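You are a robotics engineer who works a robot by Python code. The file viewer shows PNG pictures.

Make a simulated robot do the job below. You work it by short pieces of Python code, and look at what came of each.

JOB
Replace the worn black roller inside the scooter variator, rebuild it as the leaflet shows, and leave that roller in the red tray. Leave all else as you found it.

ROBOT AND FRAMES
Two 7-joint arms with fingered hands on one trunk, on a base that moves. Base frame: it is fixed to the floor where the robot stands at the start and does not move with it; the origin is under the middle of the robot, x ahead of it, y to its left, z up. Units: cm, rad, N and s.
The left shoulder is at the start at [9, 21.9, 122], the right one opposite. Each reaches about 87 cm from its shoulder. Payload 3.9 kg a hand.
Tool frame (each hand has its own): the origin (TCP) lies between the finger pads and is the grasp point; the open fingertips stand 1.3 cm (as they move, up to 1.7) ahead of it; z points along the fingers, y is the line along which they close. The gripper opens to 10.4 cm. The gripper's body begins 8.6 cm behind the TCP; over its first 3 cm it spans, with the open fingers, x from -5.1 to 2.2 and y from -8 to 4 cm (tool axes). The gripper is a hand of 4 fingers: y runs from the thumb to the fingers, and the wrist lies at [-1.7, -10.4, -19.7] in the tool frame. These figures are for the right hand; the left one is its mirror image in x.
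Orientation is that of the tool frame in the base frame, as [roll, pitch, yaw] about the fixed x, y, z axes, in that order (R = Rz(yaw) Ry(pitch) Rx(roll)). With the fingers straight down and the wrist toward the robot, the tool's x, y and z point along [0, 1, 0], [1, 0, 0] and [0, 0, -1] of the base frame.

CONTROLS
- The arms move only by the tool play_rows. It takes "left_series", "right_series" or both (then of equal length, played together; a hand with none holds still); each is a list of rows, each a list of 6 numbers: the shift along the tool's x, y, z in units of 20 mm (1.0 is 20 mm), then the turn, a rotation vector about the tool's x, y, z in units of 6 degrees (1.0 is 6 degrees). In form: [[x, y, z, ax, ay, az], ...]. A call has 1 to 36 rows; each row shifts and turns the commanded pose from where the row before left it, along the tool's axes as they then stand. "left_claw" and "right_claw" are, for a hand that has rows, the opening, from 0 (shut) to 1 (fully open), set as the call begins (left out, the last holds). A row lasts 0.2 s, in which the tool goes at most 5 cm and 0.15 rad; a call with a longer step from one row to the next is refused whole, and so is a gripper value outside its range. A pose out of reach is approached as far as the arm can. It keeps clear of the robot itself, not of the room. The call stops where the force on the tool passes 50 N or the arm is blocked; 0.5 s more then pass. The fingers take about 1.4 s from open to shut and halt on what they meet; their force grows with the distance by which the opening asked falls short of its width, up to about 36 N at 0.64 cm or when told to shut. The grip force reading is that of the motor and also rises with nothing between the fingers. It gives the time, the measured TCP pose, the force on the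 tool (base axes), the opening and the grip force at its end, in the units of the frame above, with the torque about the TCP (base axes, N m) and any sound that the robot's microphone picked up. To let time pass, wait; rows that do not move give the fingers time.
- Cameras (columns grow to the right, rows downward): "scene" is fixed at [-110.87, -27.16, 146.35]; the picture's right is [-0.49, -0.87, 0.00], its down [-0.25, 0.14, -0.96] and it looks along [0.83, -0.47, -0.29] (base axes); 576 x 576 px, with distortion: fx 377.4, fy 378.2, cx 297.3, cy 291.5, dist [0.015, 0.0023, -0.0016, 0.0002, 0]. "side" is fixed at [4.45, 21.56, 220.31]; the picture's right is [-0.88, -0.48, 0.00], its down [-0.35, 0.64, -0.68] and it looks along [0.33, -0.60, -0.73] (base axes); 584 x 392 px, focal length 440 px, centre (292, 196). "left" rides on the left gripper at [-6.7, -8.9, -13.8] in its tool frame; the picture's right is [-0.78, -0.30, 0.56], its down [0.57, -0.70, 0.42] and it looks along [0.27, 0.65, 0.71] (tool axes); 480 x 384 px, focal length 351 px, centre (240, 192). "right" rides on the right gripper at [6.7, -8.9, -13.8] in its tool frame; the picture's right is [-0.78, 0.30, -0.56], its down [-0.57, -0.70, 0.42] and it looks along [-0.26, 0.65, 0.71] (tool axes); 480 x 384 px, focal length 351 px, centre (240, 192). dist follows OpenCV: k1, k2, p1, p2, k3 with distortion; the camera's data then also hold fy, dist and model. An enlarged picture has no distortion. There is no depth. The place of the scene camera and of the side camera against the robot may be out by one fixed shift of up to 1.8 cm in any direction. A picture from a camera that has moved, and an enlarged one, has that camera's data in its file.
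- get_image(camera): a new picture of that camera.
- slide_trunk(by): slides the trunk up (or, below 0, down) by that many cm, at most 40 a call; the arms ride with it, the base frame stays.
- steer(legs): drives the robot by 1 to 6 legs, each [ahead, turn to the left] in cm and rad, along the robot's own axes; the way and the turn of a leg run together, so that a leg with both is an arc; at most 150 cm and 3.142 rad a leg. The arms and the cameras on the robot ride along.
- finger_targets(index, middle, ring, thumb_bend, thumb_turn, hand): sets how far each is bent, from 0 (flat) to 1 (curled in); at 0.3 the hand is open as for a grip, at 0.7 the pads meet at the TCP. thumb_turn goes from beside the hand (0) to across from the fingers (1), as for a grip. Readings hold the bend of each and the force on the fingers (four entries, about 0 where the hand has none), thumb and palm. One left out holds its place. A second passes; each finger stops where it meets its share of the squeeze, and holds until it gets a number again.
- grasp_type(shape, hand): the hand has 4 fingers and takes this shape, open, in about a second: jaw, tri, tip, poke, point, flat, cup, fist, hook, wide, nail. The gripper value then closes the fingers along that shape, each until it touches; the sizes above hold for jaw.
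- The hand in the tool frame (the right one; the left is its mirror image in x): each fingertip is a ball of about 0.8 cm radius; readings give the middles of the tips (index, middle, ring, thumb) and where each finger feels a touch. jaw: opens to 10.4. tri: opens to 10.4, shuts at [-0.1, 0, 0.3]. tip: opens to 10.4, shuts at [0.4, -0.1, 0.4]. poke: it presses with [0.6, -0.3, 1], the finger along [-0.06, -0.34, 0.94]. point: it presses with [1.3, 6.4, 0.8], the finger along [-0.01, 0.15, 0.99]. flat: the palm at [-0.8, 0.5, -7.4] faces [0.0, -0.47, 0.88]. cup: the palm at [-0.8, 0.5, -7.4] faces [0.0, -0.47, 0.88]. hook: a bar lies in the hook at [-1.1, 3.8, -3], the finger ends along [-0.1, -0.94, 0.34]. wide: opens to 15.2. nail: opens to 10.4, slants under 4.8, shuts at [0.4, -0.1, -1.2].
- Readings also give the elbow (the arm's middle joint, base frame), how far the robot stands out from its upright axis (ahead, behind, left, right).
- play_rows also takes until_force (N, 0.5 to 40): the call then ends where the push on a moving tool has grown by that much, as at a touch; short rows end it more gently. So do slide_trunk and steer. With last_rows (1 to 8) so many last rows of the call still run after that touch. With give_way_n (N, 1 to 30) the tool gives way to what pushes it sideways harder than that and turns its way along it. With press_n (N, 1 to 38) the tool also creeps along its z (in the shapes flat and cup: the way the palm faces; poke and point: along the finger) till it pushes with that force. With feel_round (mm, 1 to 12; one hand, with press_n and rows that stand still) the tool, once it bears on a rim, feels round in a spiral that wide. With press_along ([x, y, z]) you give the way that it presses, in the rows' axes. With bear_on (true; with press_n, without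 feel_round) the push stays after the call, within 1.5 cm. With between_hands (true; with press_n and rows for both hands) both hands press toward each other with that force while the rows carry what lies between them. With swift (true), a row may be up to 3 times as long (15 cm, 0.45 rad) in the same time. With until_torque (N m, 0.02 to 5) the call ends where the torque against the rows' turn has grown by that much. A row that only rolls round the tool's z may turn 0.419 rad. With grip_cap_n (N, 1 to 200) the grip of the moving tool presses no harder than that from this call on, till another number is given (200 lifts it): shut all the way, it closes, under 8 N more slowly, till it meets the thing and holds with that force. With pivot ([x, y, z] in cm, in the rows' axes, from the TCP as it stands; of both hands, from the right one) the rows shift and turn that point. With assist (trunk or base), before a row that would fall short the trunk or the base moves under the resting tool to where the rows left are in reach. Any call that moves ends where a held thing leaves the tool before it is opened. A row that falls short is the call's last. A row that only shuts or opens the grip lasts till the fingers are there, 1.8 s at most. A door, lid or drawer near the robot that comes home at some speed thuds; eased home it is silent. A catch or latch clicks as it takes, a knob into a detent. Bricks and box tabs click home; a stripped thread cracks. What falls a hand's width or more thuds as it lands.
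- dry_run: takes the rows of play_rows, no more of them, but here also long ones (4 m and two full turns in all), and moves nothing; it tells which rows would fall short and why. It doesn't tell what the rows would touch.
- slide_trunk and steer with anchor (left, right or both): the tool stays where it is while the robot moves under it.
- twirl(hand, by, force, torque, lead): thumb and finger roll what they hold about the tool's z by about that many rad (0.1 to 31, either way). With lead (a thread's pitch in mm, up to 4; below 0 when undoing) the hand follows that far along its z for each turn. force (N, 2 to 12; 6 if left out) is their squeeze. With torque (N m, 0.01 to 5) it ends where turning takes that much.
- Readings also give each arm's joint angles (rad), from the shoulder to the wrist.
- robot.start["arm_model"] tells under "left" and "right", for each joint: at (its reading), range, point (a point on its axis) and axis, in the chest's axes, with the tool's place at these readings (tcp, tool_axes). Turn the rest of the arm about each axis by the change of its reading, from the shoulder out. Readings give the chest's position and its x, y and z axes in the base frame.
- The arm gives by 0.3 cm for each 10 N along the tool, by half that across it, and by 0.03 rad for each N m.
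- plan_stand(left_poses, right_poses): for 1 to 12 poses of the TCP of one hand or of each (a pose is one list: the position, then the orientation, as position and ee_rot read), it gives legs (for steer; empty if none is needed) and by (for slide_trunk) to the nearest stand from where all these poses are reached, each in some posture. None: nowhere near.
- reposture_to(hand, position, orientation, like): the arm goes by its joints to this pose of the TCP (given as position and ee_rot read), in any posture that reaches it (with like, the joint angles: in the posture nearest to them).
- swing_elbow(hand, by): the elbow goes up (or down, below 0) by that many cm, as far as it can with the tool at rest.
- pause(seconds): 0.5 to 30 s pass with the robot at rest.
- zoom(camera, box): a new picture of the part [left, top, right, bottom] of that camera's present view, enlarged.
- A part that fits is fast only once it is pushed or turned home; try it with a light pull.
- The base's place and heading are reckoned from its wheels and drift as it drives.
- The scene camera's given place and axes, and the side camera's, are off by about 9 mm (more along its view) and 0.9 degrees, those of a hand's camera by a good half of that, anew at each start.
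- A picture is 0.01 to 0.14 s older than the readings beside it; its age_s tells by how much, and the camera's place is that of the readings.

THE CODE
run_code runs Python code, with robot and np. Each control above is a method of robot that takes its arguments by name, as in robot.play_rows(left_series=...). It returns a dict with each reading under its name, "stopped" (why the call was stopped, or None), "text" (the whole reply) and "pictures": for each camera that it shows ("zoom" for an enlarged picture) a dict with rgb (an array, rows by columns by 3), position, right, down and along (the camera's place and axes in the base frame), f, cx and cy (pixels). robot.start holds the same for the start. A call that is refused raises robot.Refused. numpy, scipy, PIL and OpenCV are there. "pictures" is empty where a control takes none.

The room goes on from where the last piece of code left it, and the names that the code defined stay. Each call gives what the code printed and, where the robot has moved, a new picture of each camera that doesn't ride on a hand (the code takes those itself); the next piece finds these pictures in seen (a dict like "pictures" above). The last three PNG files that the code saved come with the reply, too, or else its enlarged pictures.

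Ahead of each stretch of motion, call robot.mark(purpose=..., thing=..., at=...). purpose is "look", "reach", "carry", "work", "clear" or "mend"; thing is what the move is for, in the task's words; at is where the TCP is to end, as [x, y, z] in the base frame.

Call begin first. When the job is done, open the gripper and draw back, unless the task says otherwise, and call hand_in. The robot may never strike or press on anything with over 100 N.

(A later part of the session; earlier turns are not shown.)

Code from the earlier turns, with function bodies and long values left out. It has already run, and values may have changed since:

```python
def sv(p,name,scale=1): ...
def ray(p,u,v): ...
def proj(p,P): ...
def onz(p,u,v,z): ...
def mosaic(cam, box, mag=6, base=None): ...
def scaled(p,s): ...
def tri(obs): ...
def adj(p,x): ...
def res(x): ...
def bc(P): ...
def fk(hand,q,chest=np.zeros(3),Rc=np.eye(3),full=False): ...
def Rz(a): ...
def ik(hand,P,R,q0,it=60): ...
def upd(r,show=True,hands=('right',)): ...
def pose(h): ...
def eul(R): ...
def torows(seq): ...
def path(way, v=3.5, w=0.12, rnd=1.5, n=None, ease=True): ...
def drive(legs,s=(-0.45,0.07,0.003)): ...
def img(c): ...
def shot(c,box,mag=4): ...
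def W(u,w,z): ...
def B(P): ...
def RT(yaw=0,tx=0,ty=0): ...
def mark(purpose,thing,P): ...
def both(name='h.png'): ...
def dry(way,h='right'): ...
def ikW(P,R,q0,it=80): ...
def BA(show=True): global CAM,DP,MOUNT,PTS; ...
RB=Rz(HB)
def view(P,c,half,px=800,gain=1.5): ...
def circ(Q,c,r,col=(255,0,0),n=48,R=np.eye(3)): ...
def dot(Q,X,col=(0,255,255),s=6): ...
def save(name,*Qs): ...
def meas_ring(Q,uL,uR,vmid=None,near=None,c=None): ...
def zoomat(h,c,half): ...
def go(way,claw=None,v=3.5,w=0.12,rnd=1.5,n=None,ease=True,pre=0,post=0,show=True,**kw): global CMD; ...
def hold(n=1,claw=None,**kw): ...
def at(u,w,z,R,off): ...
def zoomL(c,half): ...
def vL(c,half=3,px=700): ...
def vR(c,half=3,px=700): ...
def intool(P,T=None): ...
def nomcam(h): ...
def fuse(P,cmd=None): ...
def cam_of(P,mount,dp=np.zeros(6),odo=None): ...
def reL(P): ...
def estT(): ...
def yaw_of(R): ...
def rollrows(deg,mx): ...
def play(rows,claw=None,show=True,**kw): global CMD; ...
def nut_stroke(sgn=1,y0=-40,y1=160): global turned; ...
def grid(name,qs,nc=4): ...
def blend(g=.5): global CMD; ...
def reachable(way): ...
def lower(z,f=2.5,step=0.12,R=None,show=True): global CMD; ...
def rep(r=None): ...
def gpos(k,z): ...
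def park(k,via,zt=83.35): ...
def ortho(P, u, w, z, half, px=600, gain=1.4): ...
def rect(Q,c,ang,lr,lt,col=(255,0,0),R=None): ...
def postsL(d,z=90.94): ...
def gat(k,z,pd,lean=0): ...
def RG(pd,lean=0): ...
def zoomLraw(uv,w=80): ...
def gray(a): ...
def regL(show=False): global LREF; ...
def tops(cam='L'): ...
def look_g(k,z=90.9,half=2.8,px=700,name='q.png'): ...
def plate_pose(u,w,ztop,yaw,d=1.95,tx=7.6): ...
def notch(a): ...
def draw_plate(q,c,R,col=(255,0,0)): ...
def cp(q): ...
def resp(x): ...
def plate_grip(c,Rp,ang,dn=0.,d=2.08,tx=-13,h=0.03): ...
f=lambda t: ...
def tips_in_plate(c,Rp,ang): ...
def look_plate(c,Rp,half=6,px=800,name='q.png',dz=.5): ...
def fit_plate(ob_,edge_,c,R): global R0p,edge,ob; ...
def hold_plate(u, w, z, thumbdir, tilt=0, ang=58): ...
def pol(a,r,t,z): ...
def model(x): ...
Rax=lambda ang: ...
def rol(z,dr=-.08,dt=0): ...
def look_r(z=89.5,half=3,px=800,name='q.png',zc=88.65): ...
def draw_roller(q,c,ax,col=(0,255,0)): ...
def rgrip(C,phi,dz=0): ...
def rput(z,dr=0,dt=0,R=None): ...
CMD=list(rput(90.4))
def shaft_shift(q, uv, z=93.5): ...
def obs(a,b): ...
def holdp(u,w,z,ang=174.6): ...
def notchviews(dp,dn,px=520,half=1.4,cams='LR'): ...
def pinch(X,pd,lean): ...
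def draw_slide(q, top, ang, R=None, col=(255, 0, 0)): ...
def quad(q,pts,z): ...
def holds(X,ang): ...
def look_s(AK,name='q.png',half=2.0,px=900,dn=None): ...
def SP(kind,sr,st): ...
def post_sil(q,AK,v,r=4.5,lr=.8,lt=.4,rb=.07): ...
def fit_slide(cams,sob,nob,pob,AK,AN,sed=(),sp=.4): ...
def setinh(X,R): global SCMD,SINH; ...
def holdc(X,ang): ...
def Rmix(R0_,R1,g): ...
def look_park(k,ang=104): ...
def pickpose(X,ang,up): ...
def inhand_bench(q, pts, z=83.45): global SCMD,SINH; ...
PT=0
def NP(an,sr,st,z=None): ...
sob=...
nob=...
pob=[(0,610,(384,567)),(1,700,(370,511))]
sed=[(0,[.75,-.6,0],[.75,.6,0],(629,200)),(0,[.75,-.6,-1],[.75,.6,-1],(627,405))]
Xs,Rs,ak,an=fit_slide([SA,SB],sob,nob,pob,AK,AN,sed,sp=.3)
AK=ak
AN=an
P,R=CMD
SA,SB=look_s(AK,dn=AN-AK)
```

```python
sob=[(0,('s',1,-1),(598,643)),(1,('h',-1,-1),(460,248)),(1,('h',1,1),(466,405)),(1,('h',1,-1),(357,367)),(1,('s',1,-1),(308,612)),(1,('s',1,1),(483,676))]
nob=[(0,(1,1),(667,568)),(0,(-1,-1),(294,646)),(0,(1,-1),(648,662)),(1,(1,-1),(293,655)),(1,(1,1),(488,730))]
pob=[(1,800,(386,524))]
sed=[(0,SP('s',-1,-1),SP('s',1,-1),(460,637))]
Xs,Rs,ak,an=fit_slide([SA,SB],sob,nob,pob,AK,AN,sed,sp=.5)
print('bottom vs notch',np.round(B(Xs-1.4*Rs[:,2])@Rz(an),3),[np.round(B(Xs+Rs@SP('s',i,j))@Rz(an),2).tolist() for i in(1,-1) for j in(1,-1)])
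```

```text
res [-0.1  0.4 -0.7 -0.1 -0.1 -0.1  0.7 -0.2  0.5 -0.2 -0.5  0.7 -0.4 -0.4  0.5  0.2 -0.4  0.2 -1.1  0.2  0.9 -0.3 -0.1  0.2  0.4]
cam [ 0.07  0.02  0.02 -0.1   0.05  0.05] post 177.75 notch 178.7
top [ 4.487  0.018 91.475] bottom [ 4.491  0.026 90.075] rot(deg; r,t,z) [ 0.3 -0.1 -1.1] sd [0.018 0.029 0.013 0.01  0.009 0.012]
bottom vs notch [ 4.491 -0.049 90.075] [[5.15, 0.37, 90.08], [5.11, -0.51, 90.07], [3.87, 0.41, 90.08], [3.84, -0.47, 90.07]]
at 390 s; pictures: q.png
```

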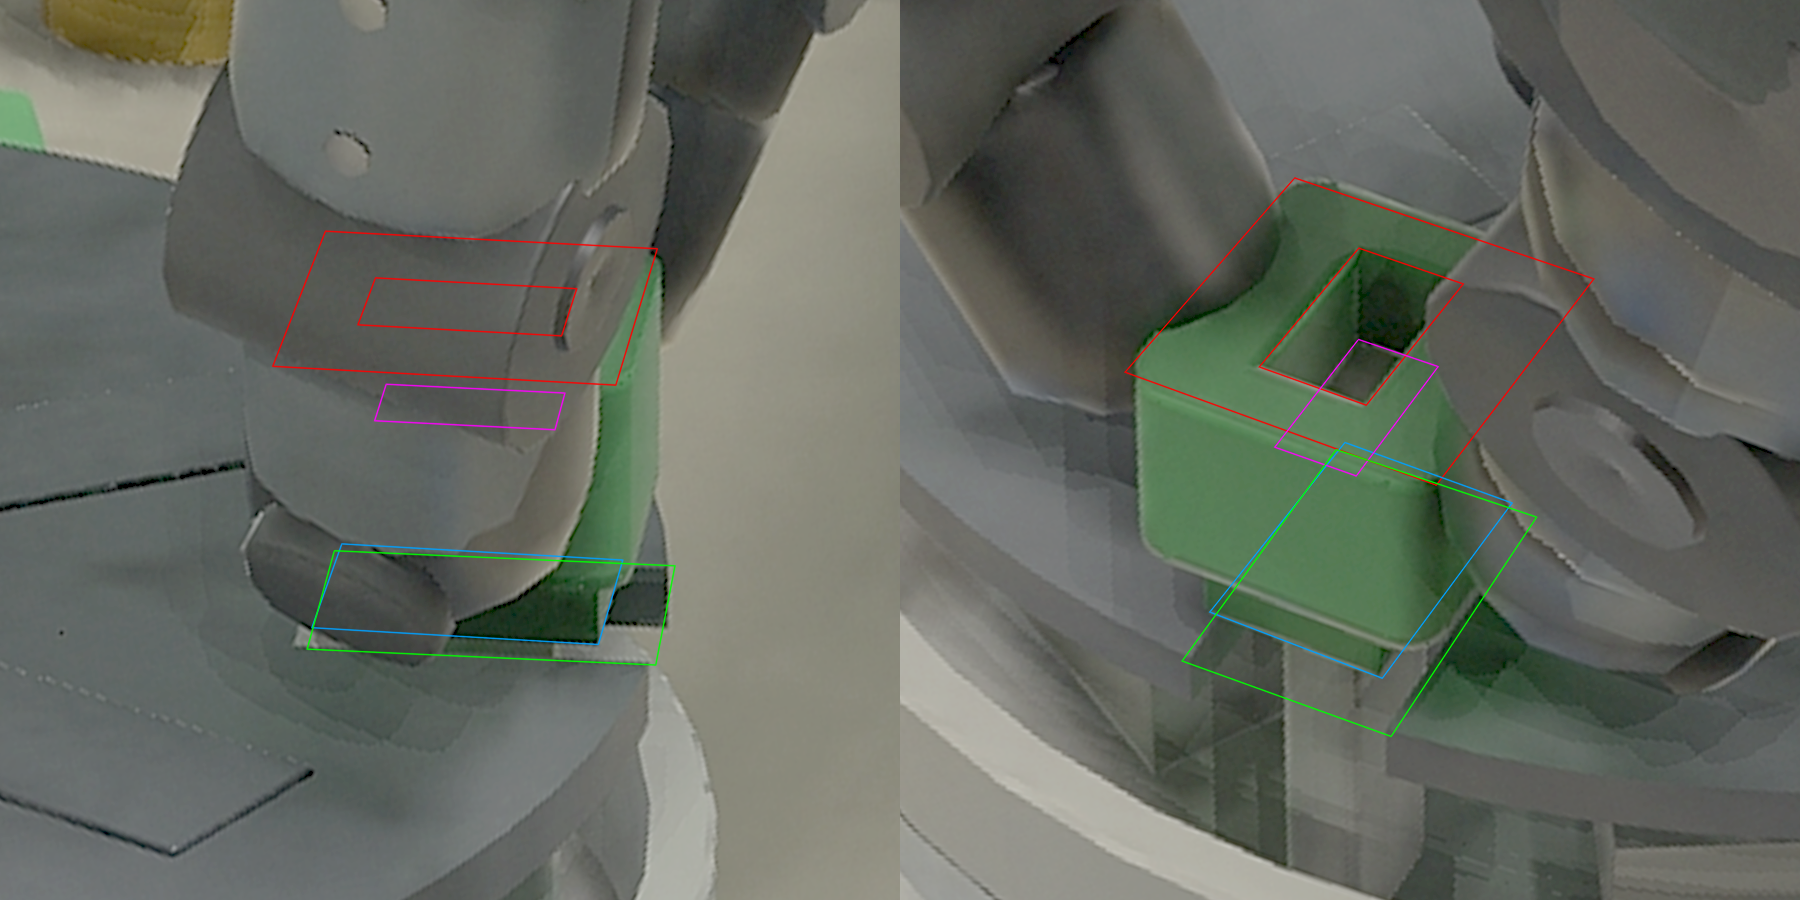

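```python
setinh(Xs,Rs);AK=ak;AN=an
P,R=CMD
r=go([(P+RB@Rz(AN)@[0,.065,0],R)],n=1,ease=False,show=False)
r=lower(CMD[0][2]-0.36,f=2.5,step=0.12)
SA,SB=look_s(AK,dn=AN-AK)
```

```text
t 391.6 stop: - | TCP [-4.16  0.24 91.64] cmd [-4.26  0.14 91.56] dR [-0.    -0.006 -0.001] F [ 0.1 -0.   1.3] M [0.01, 0.01, -0.01] w 0.79 g 5.5 [7.2, 0.0, 0.0, 0.0, 7.1, 0.0] tips [[0.86, 1.12, 0.45], [-1.12, -0.13, -5.78], [-0.04, -1.54, 0.27]]
slide top (r,t,z) [ 4.48 -0.05 91.29]
at 392 s; pictures: scene, side, raw.png, q.png
```

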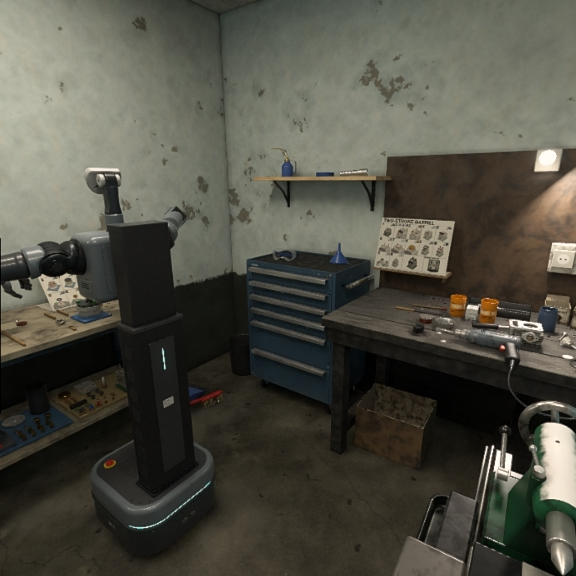

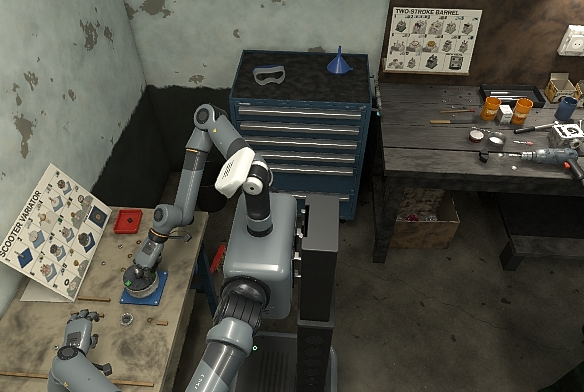

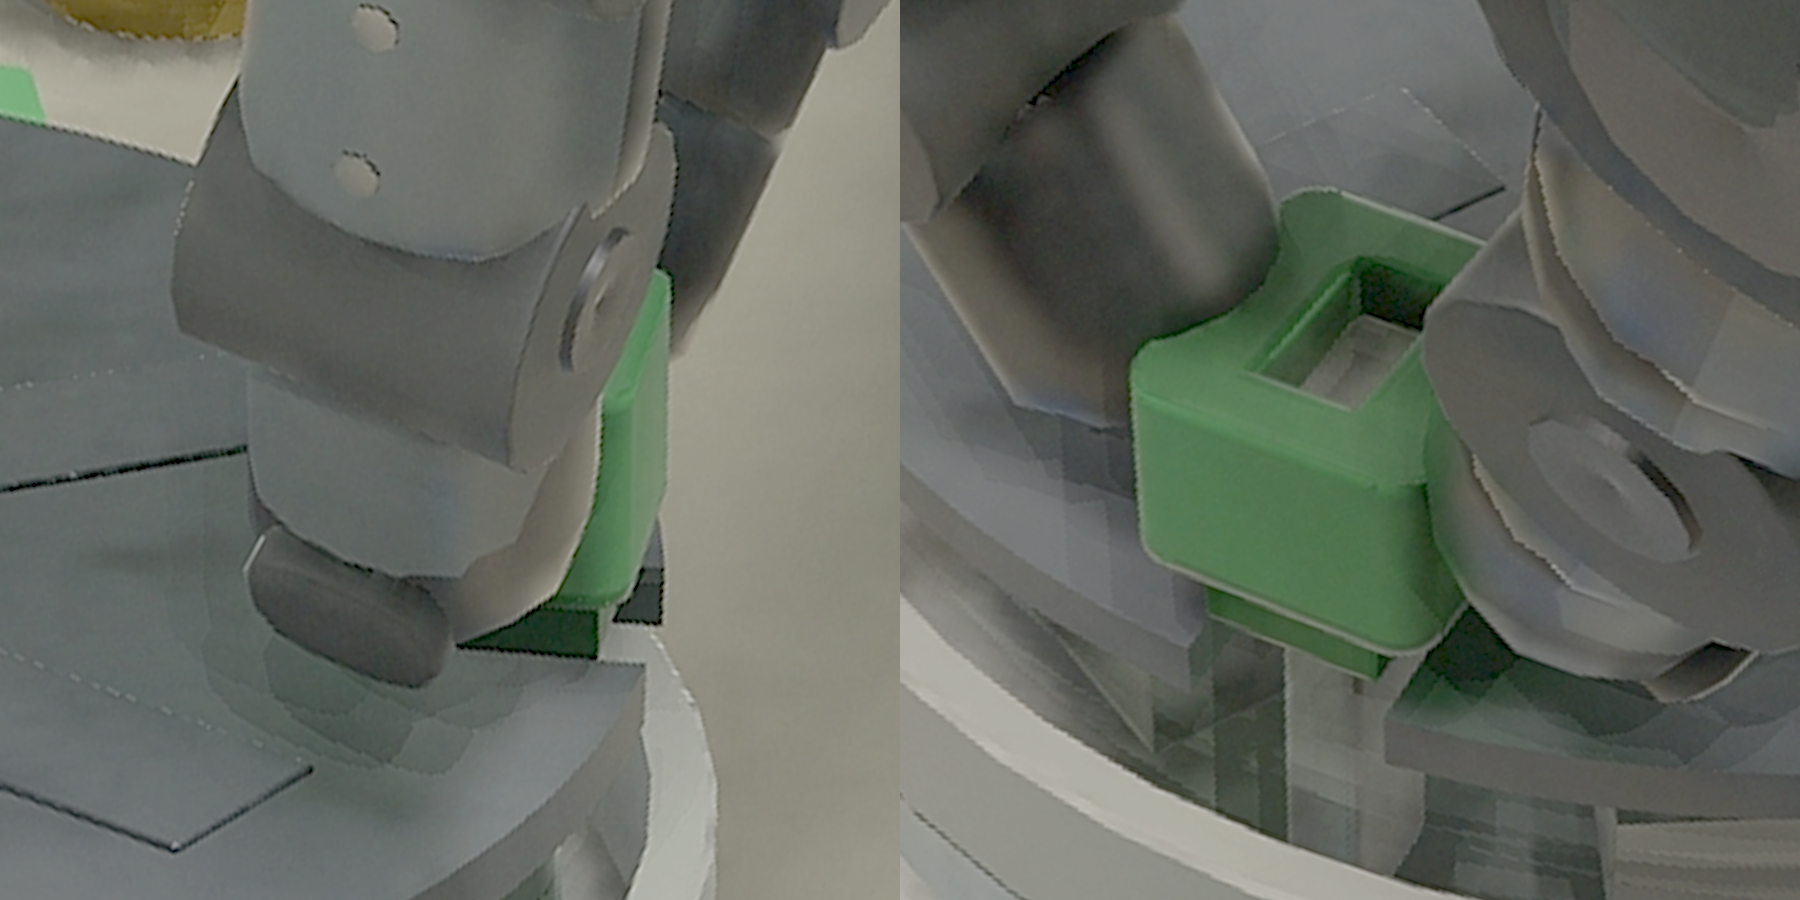

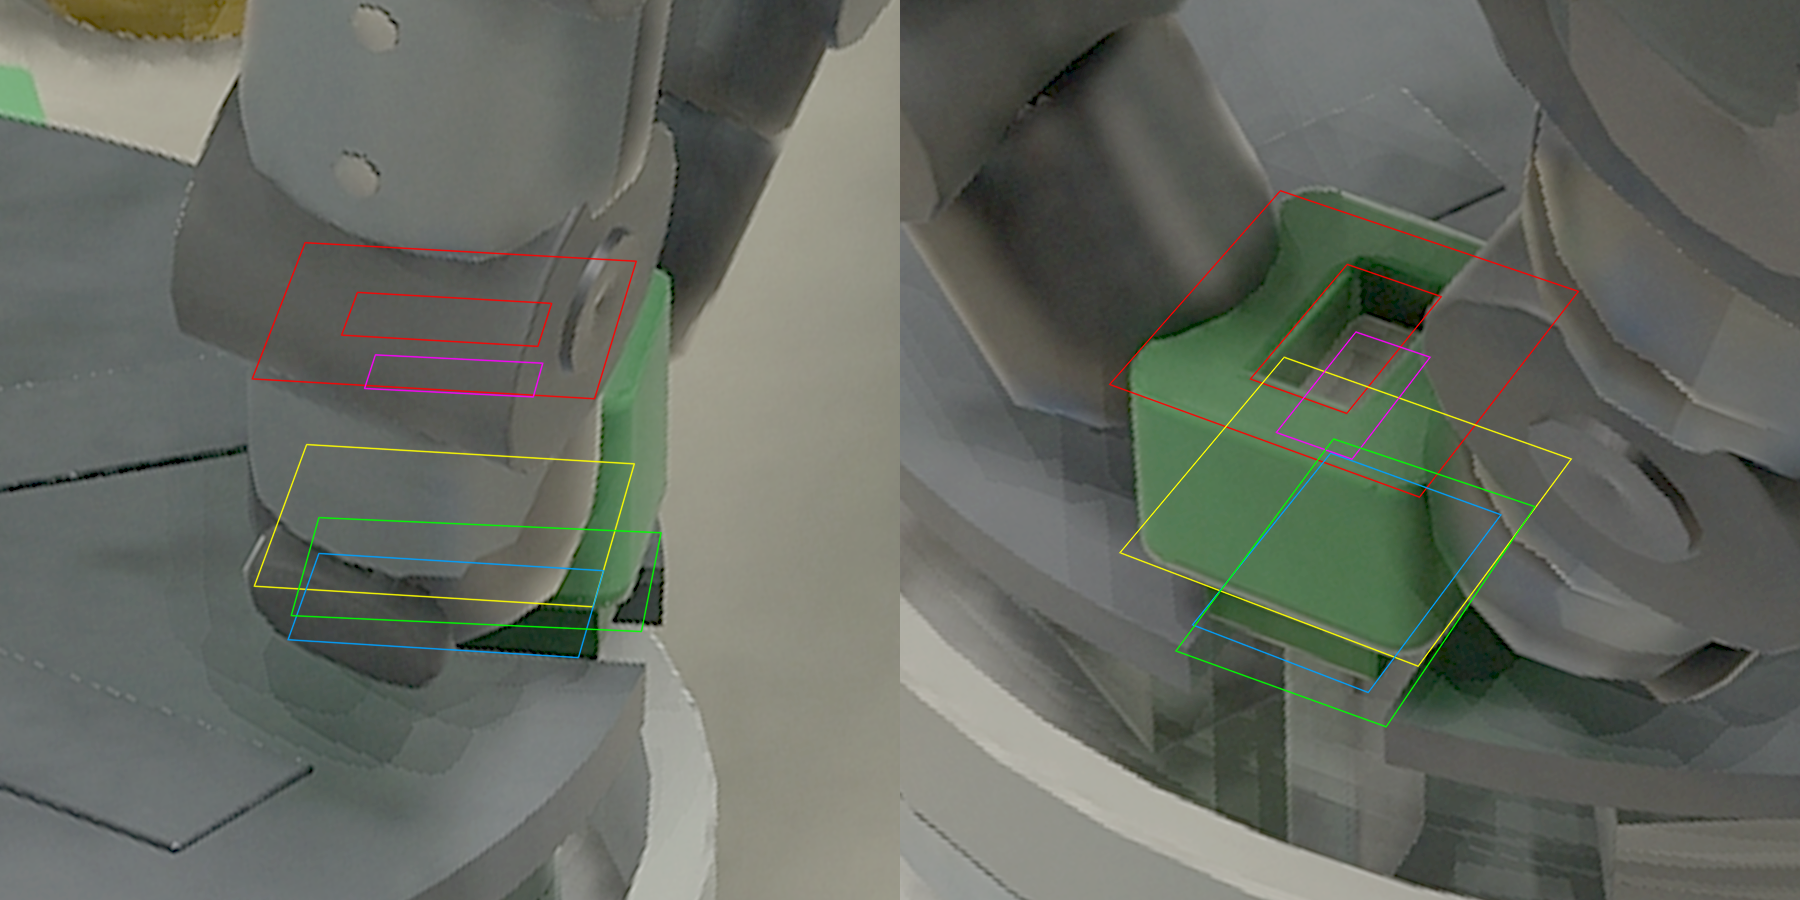

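```python
P,R=CMD
r=go([(P+[0,0,.30],R)],n=1,ease=False,show=False)
P,R=CMD
r=go([(P+RB@Rz(AN)@[0,.10,0],R)],n=1,ease=False,post=1)
SA,SB=look_s(AK,dn=AN-AK)
```

```text
t 392.6 stop: - | TCP [-4.23  0.07 91.8 ] cmd [-4.26  0.04 91.86] dR [ 0.    -0.003 -0.   ] F [-0.5  1.9 -0.7] M [-0.01, 0.01, -0.02] w 0.79 g 6.1 [7.4, 0.0, 0.0, 0.0, 6.7, 0.0] tips [[0.86, 1.12, 0.45], [-1.12, -0.13, -5.78], [-0.04, -1.54, 0.27]]
slide top (r,t,z) [ 4.54  0.12 91.45]
at 393 s; pictures: scene, side, raw.png, q.png
```

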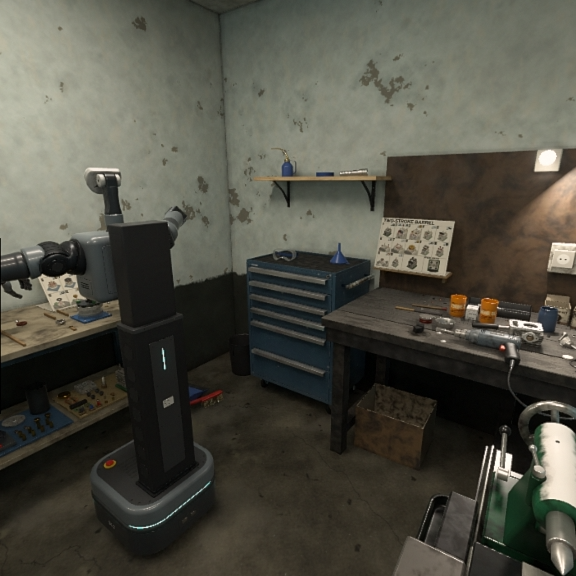

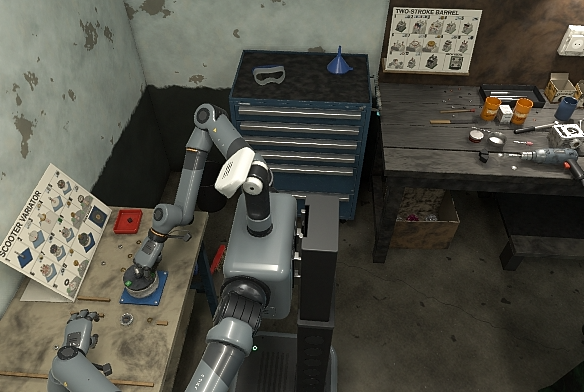

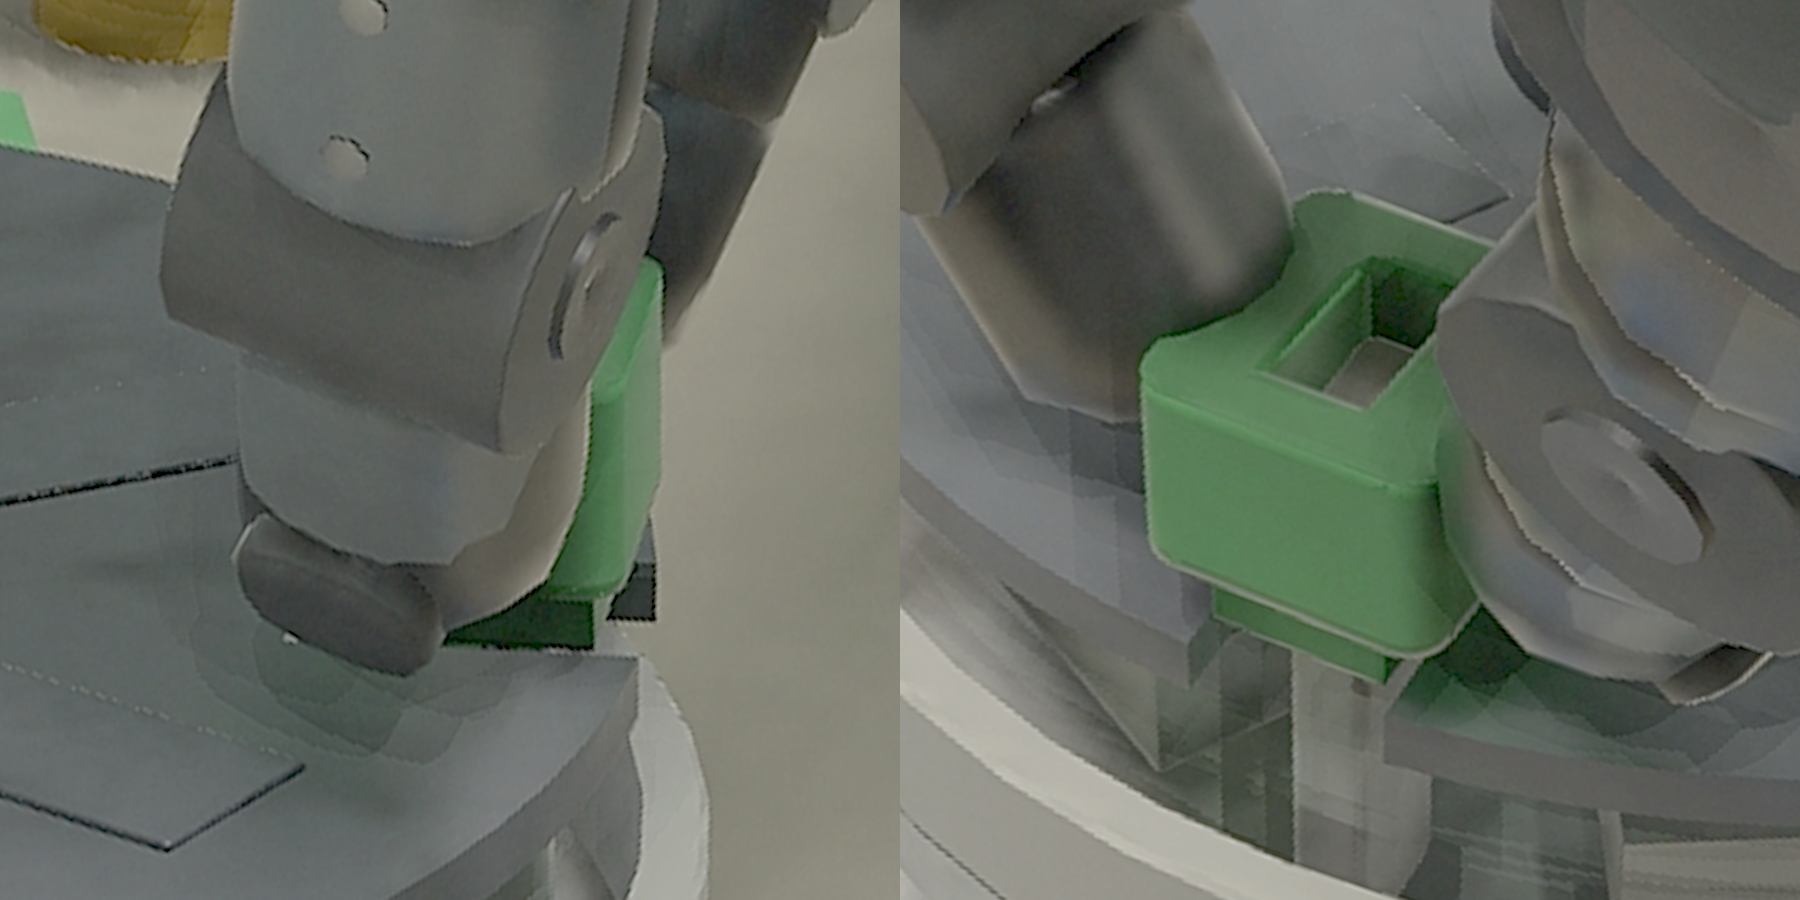

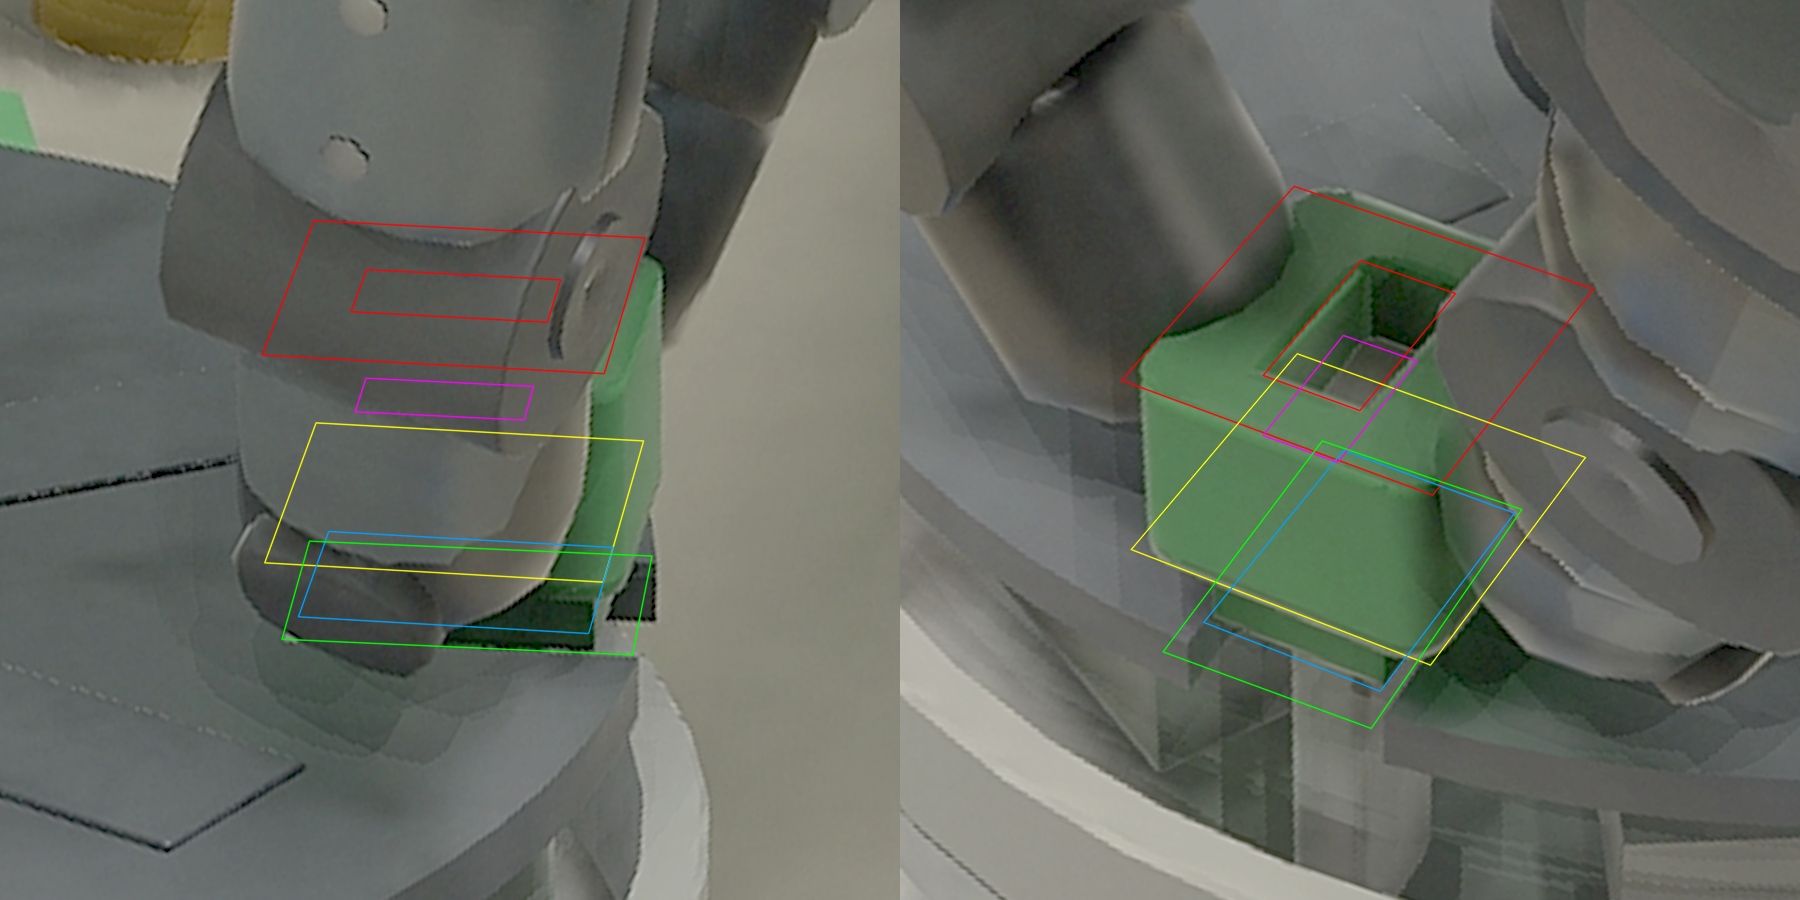

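```python
P,R=CMD
r=go([(P+RB@Rz(AN)@[0,.02,-.36],R)],n=3,ease=False,until_force=3)
SA,SB=look_s(AK,dn=AN-AK)
```

```text
t 393.5 stop: - | TCP [-4.13  0.09 91.44] cmd [-4.26  0.02 91.5 ] dR [-0.001 -0.005 -0.   ] F [0.2 1.3 0.7] M [0.03, 0.01, -0.03] w 0.79 g 6.1 [7.1, 0.1, 0.1, 0.0, 7.7, 0.0] tips [[0.86, 1.12, 0.45], [-1.12, -0.13, -5.78], [-0.04, -1.54, 0.27]]
slide top (r,t,z) [ 4.44  0.1  91.09]
at 394 s; pictures: scene, side, raw.png, q.png
```

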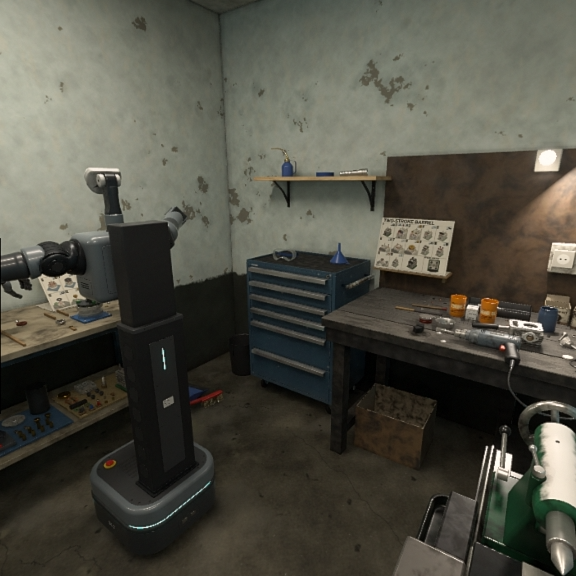

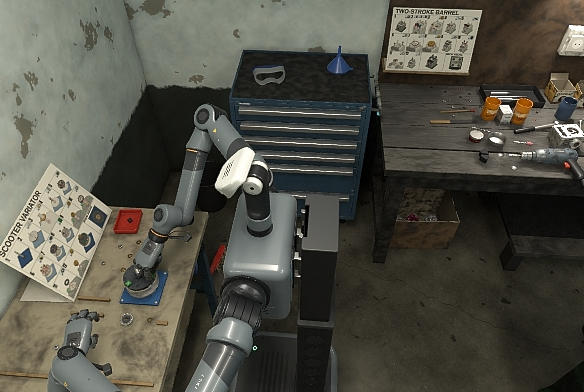

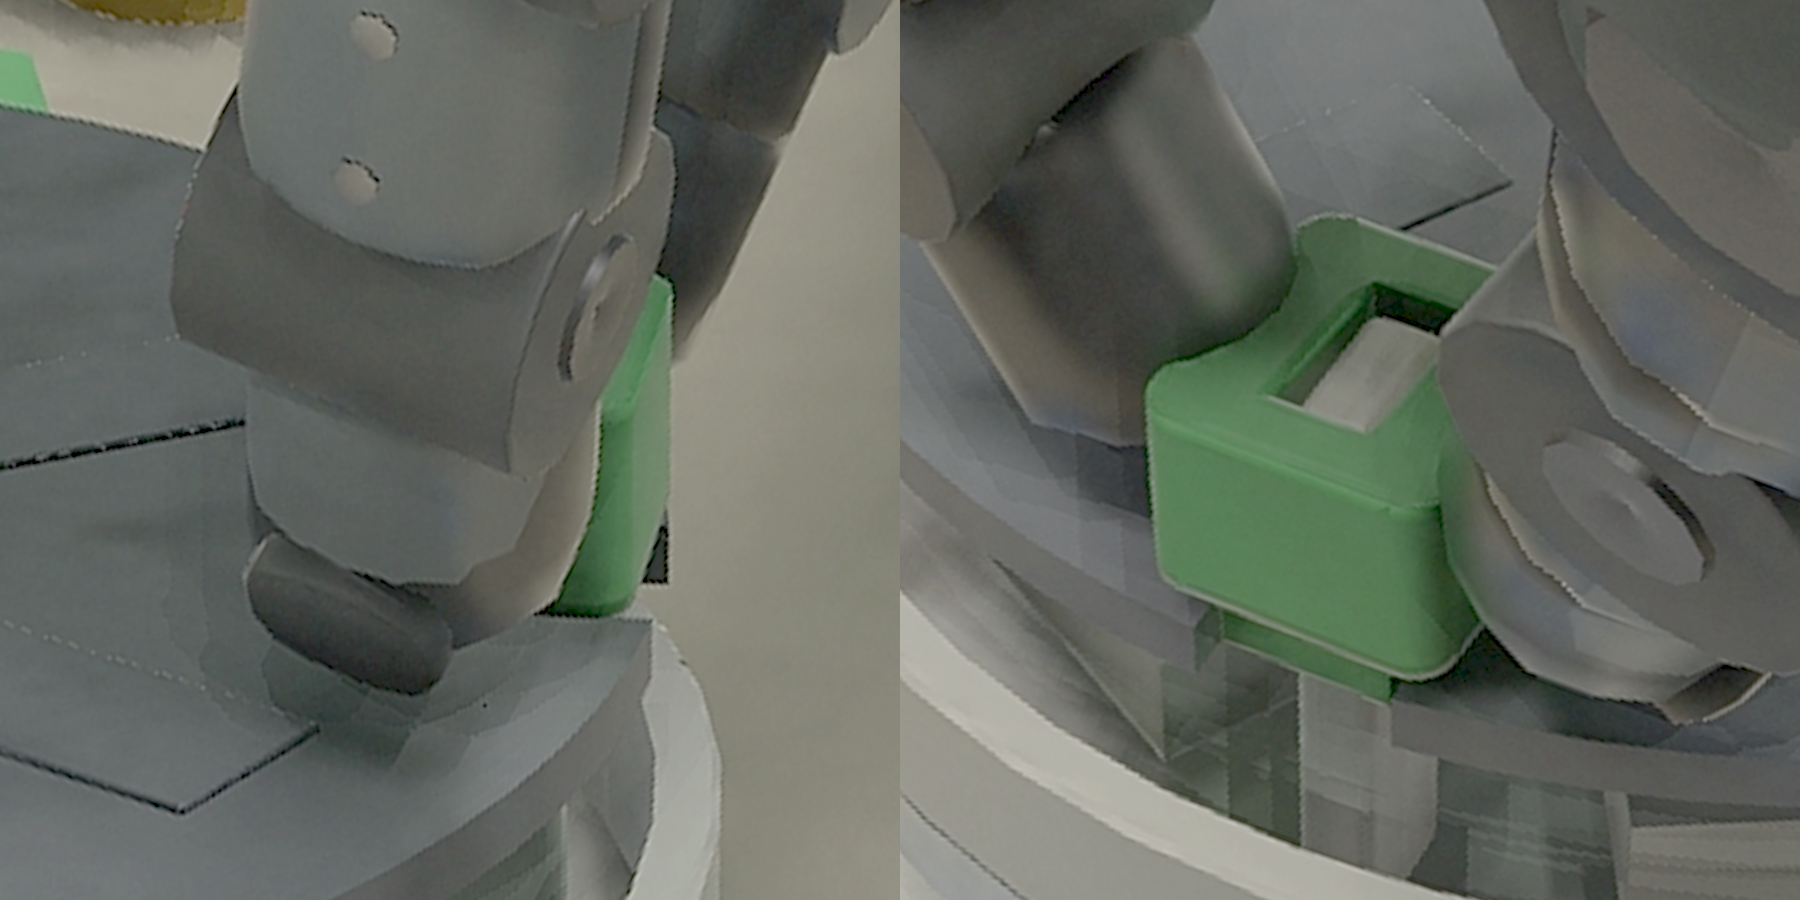

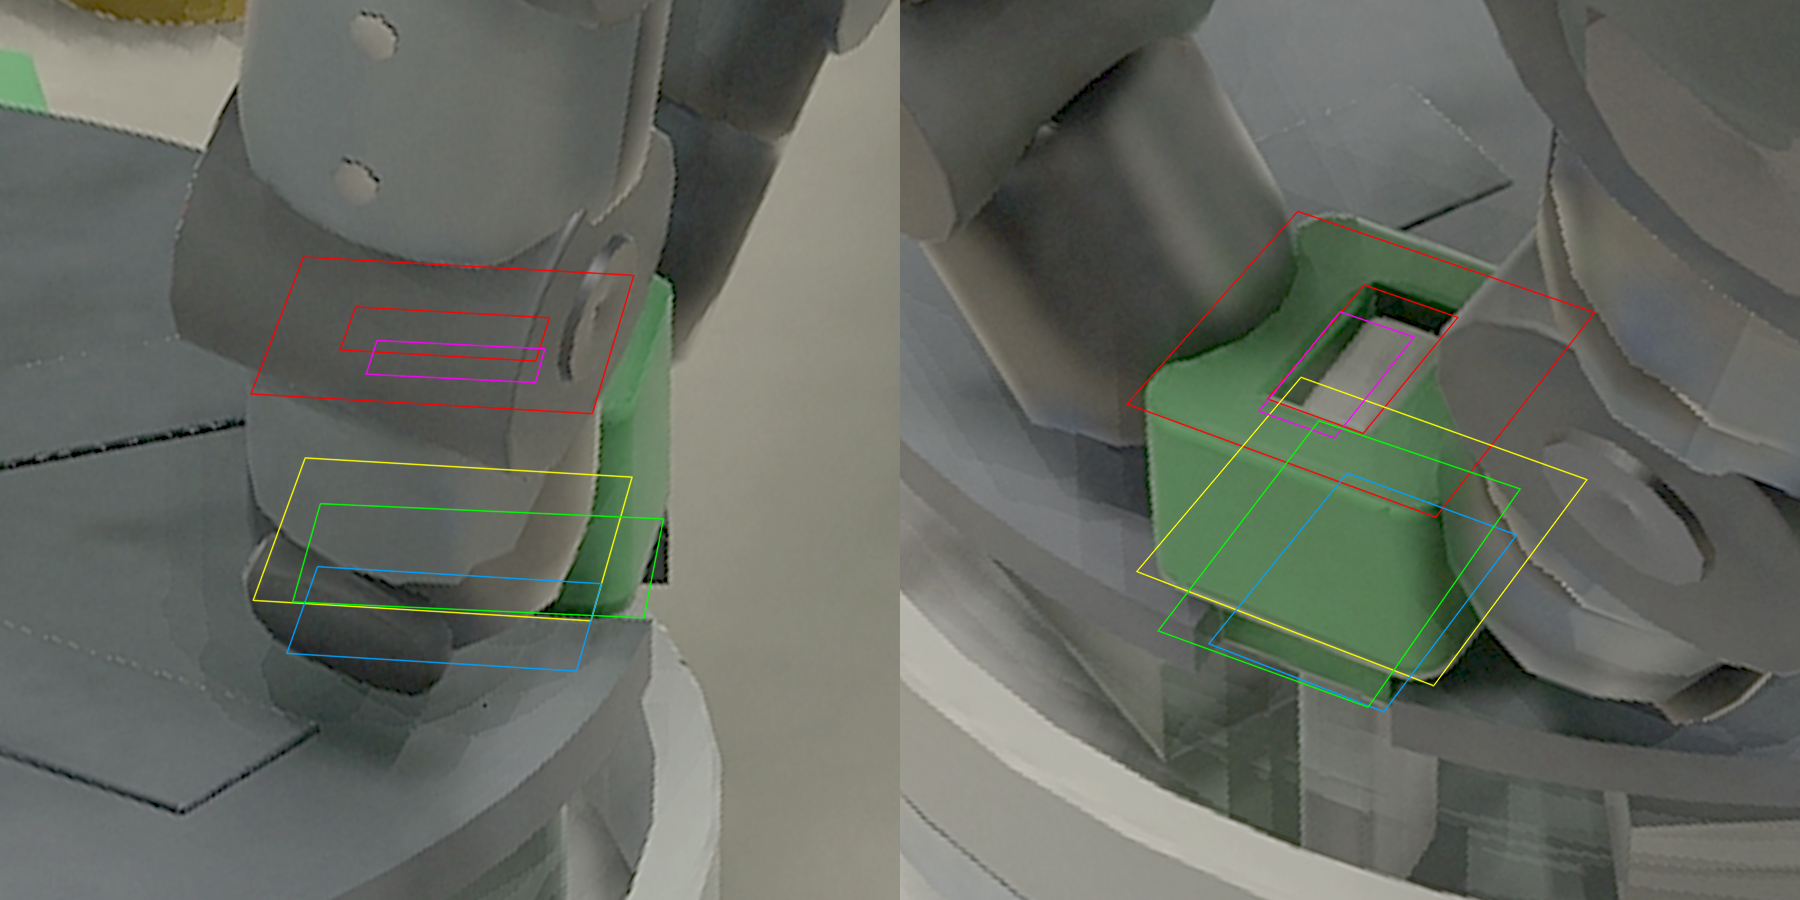

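```python
P,R=CMD
mark('clear','green slide',P+[0,0,6])
rows=[[0.]*6]+[[float(a) for a in np.r_[R.T@[0,0,d]/2,0,0,0]] for d in (0.25,0.6)]
r=play(rows,claw=0.27)
SA,SB=look_s(AK,dn=AN-AK)
```

```text
t 395.3 stop: - | TCP [-4.18  0.07 92.2 ] cmd [-4.26  0.02 92.35] dR [-0.002 -0.004 -0.002] F [ 0.2  0.1 -0.8] M [0.02, 0.02, 0.0] w 2.82 g 0.0 [0.0, 0.0, 0.0, 0.0, 0.0, 0.1] tips [[0.92, 2.02, 0.41], [-1.11, -0.4, -4.58], [0.01, -2.32, 0.32]]
slide top (r,t,z) [ 4.49  0.12 91.85]
at 395 s; pictures: scene, side, raw.png, q.png
```

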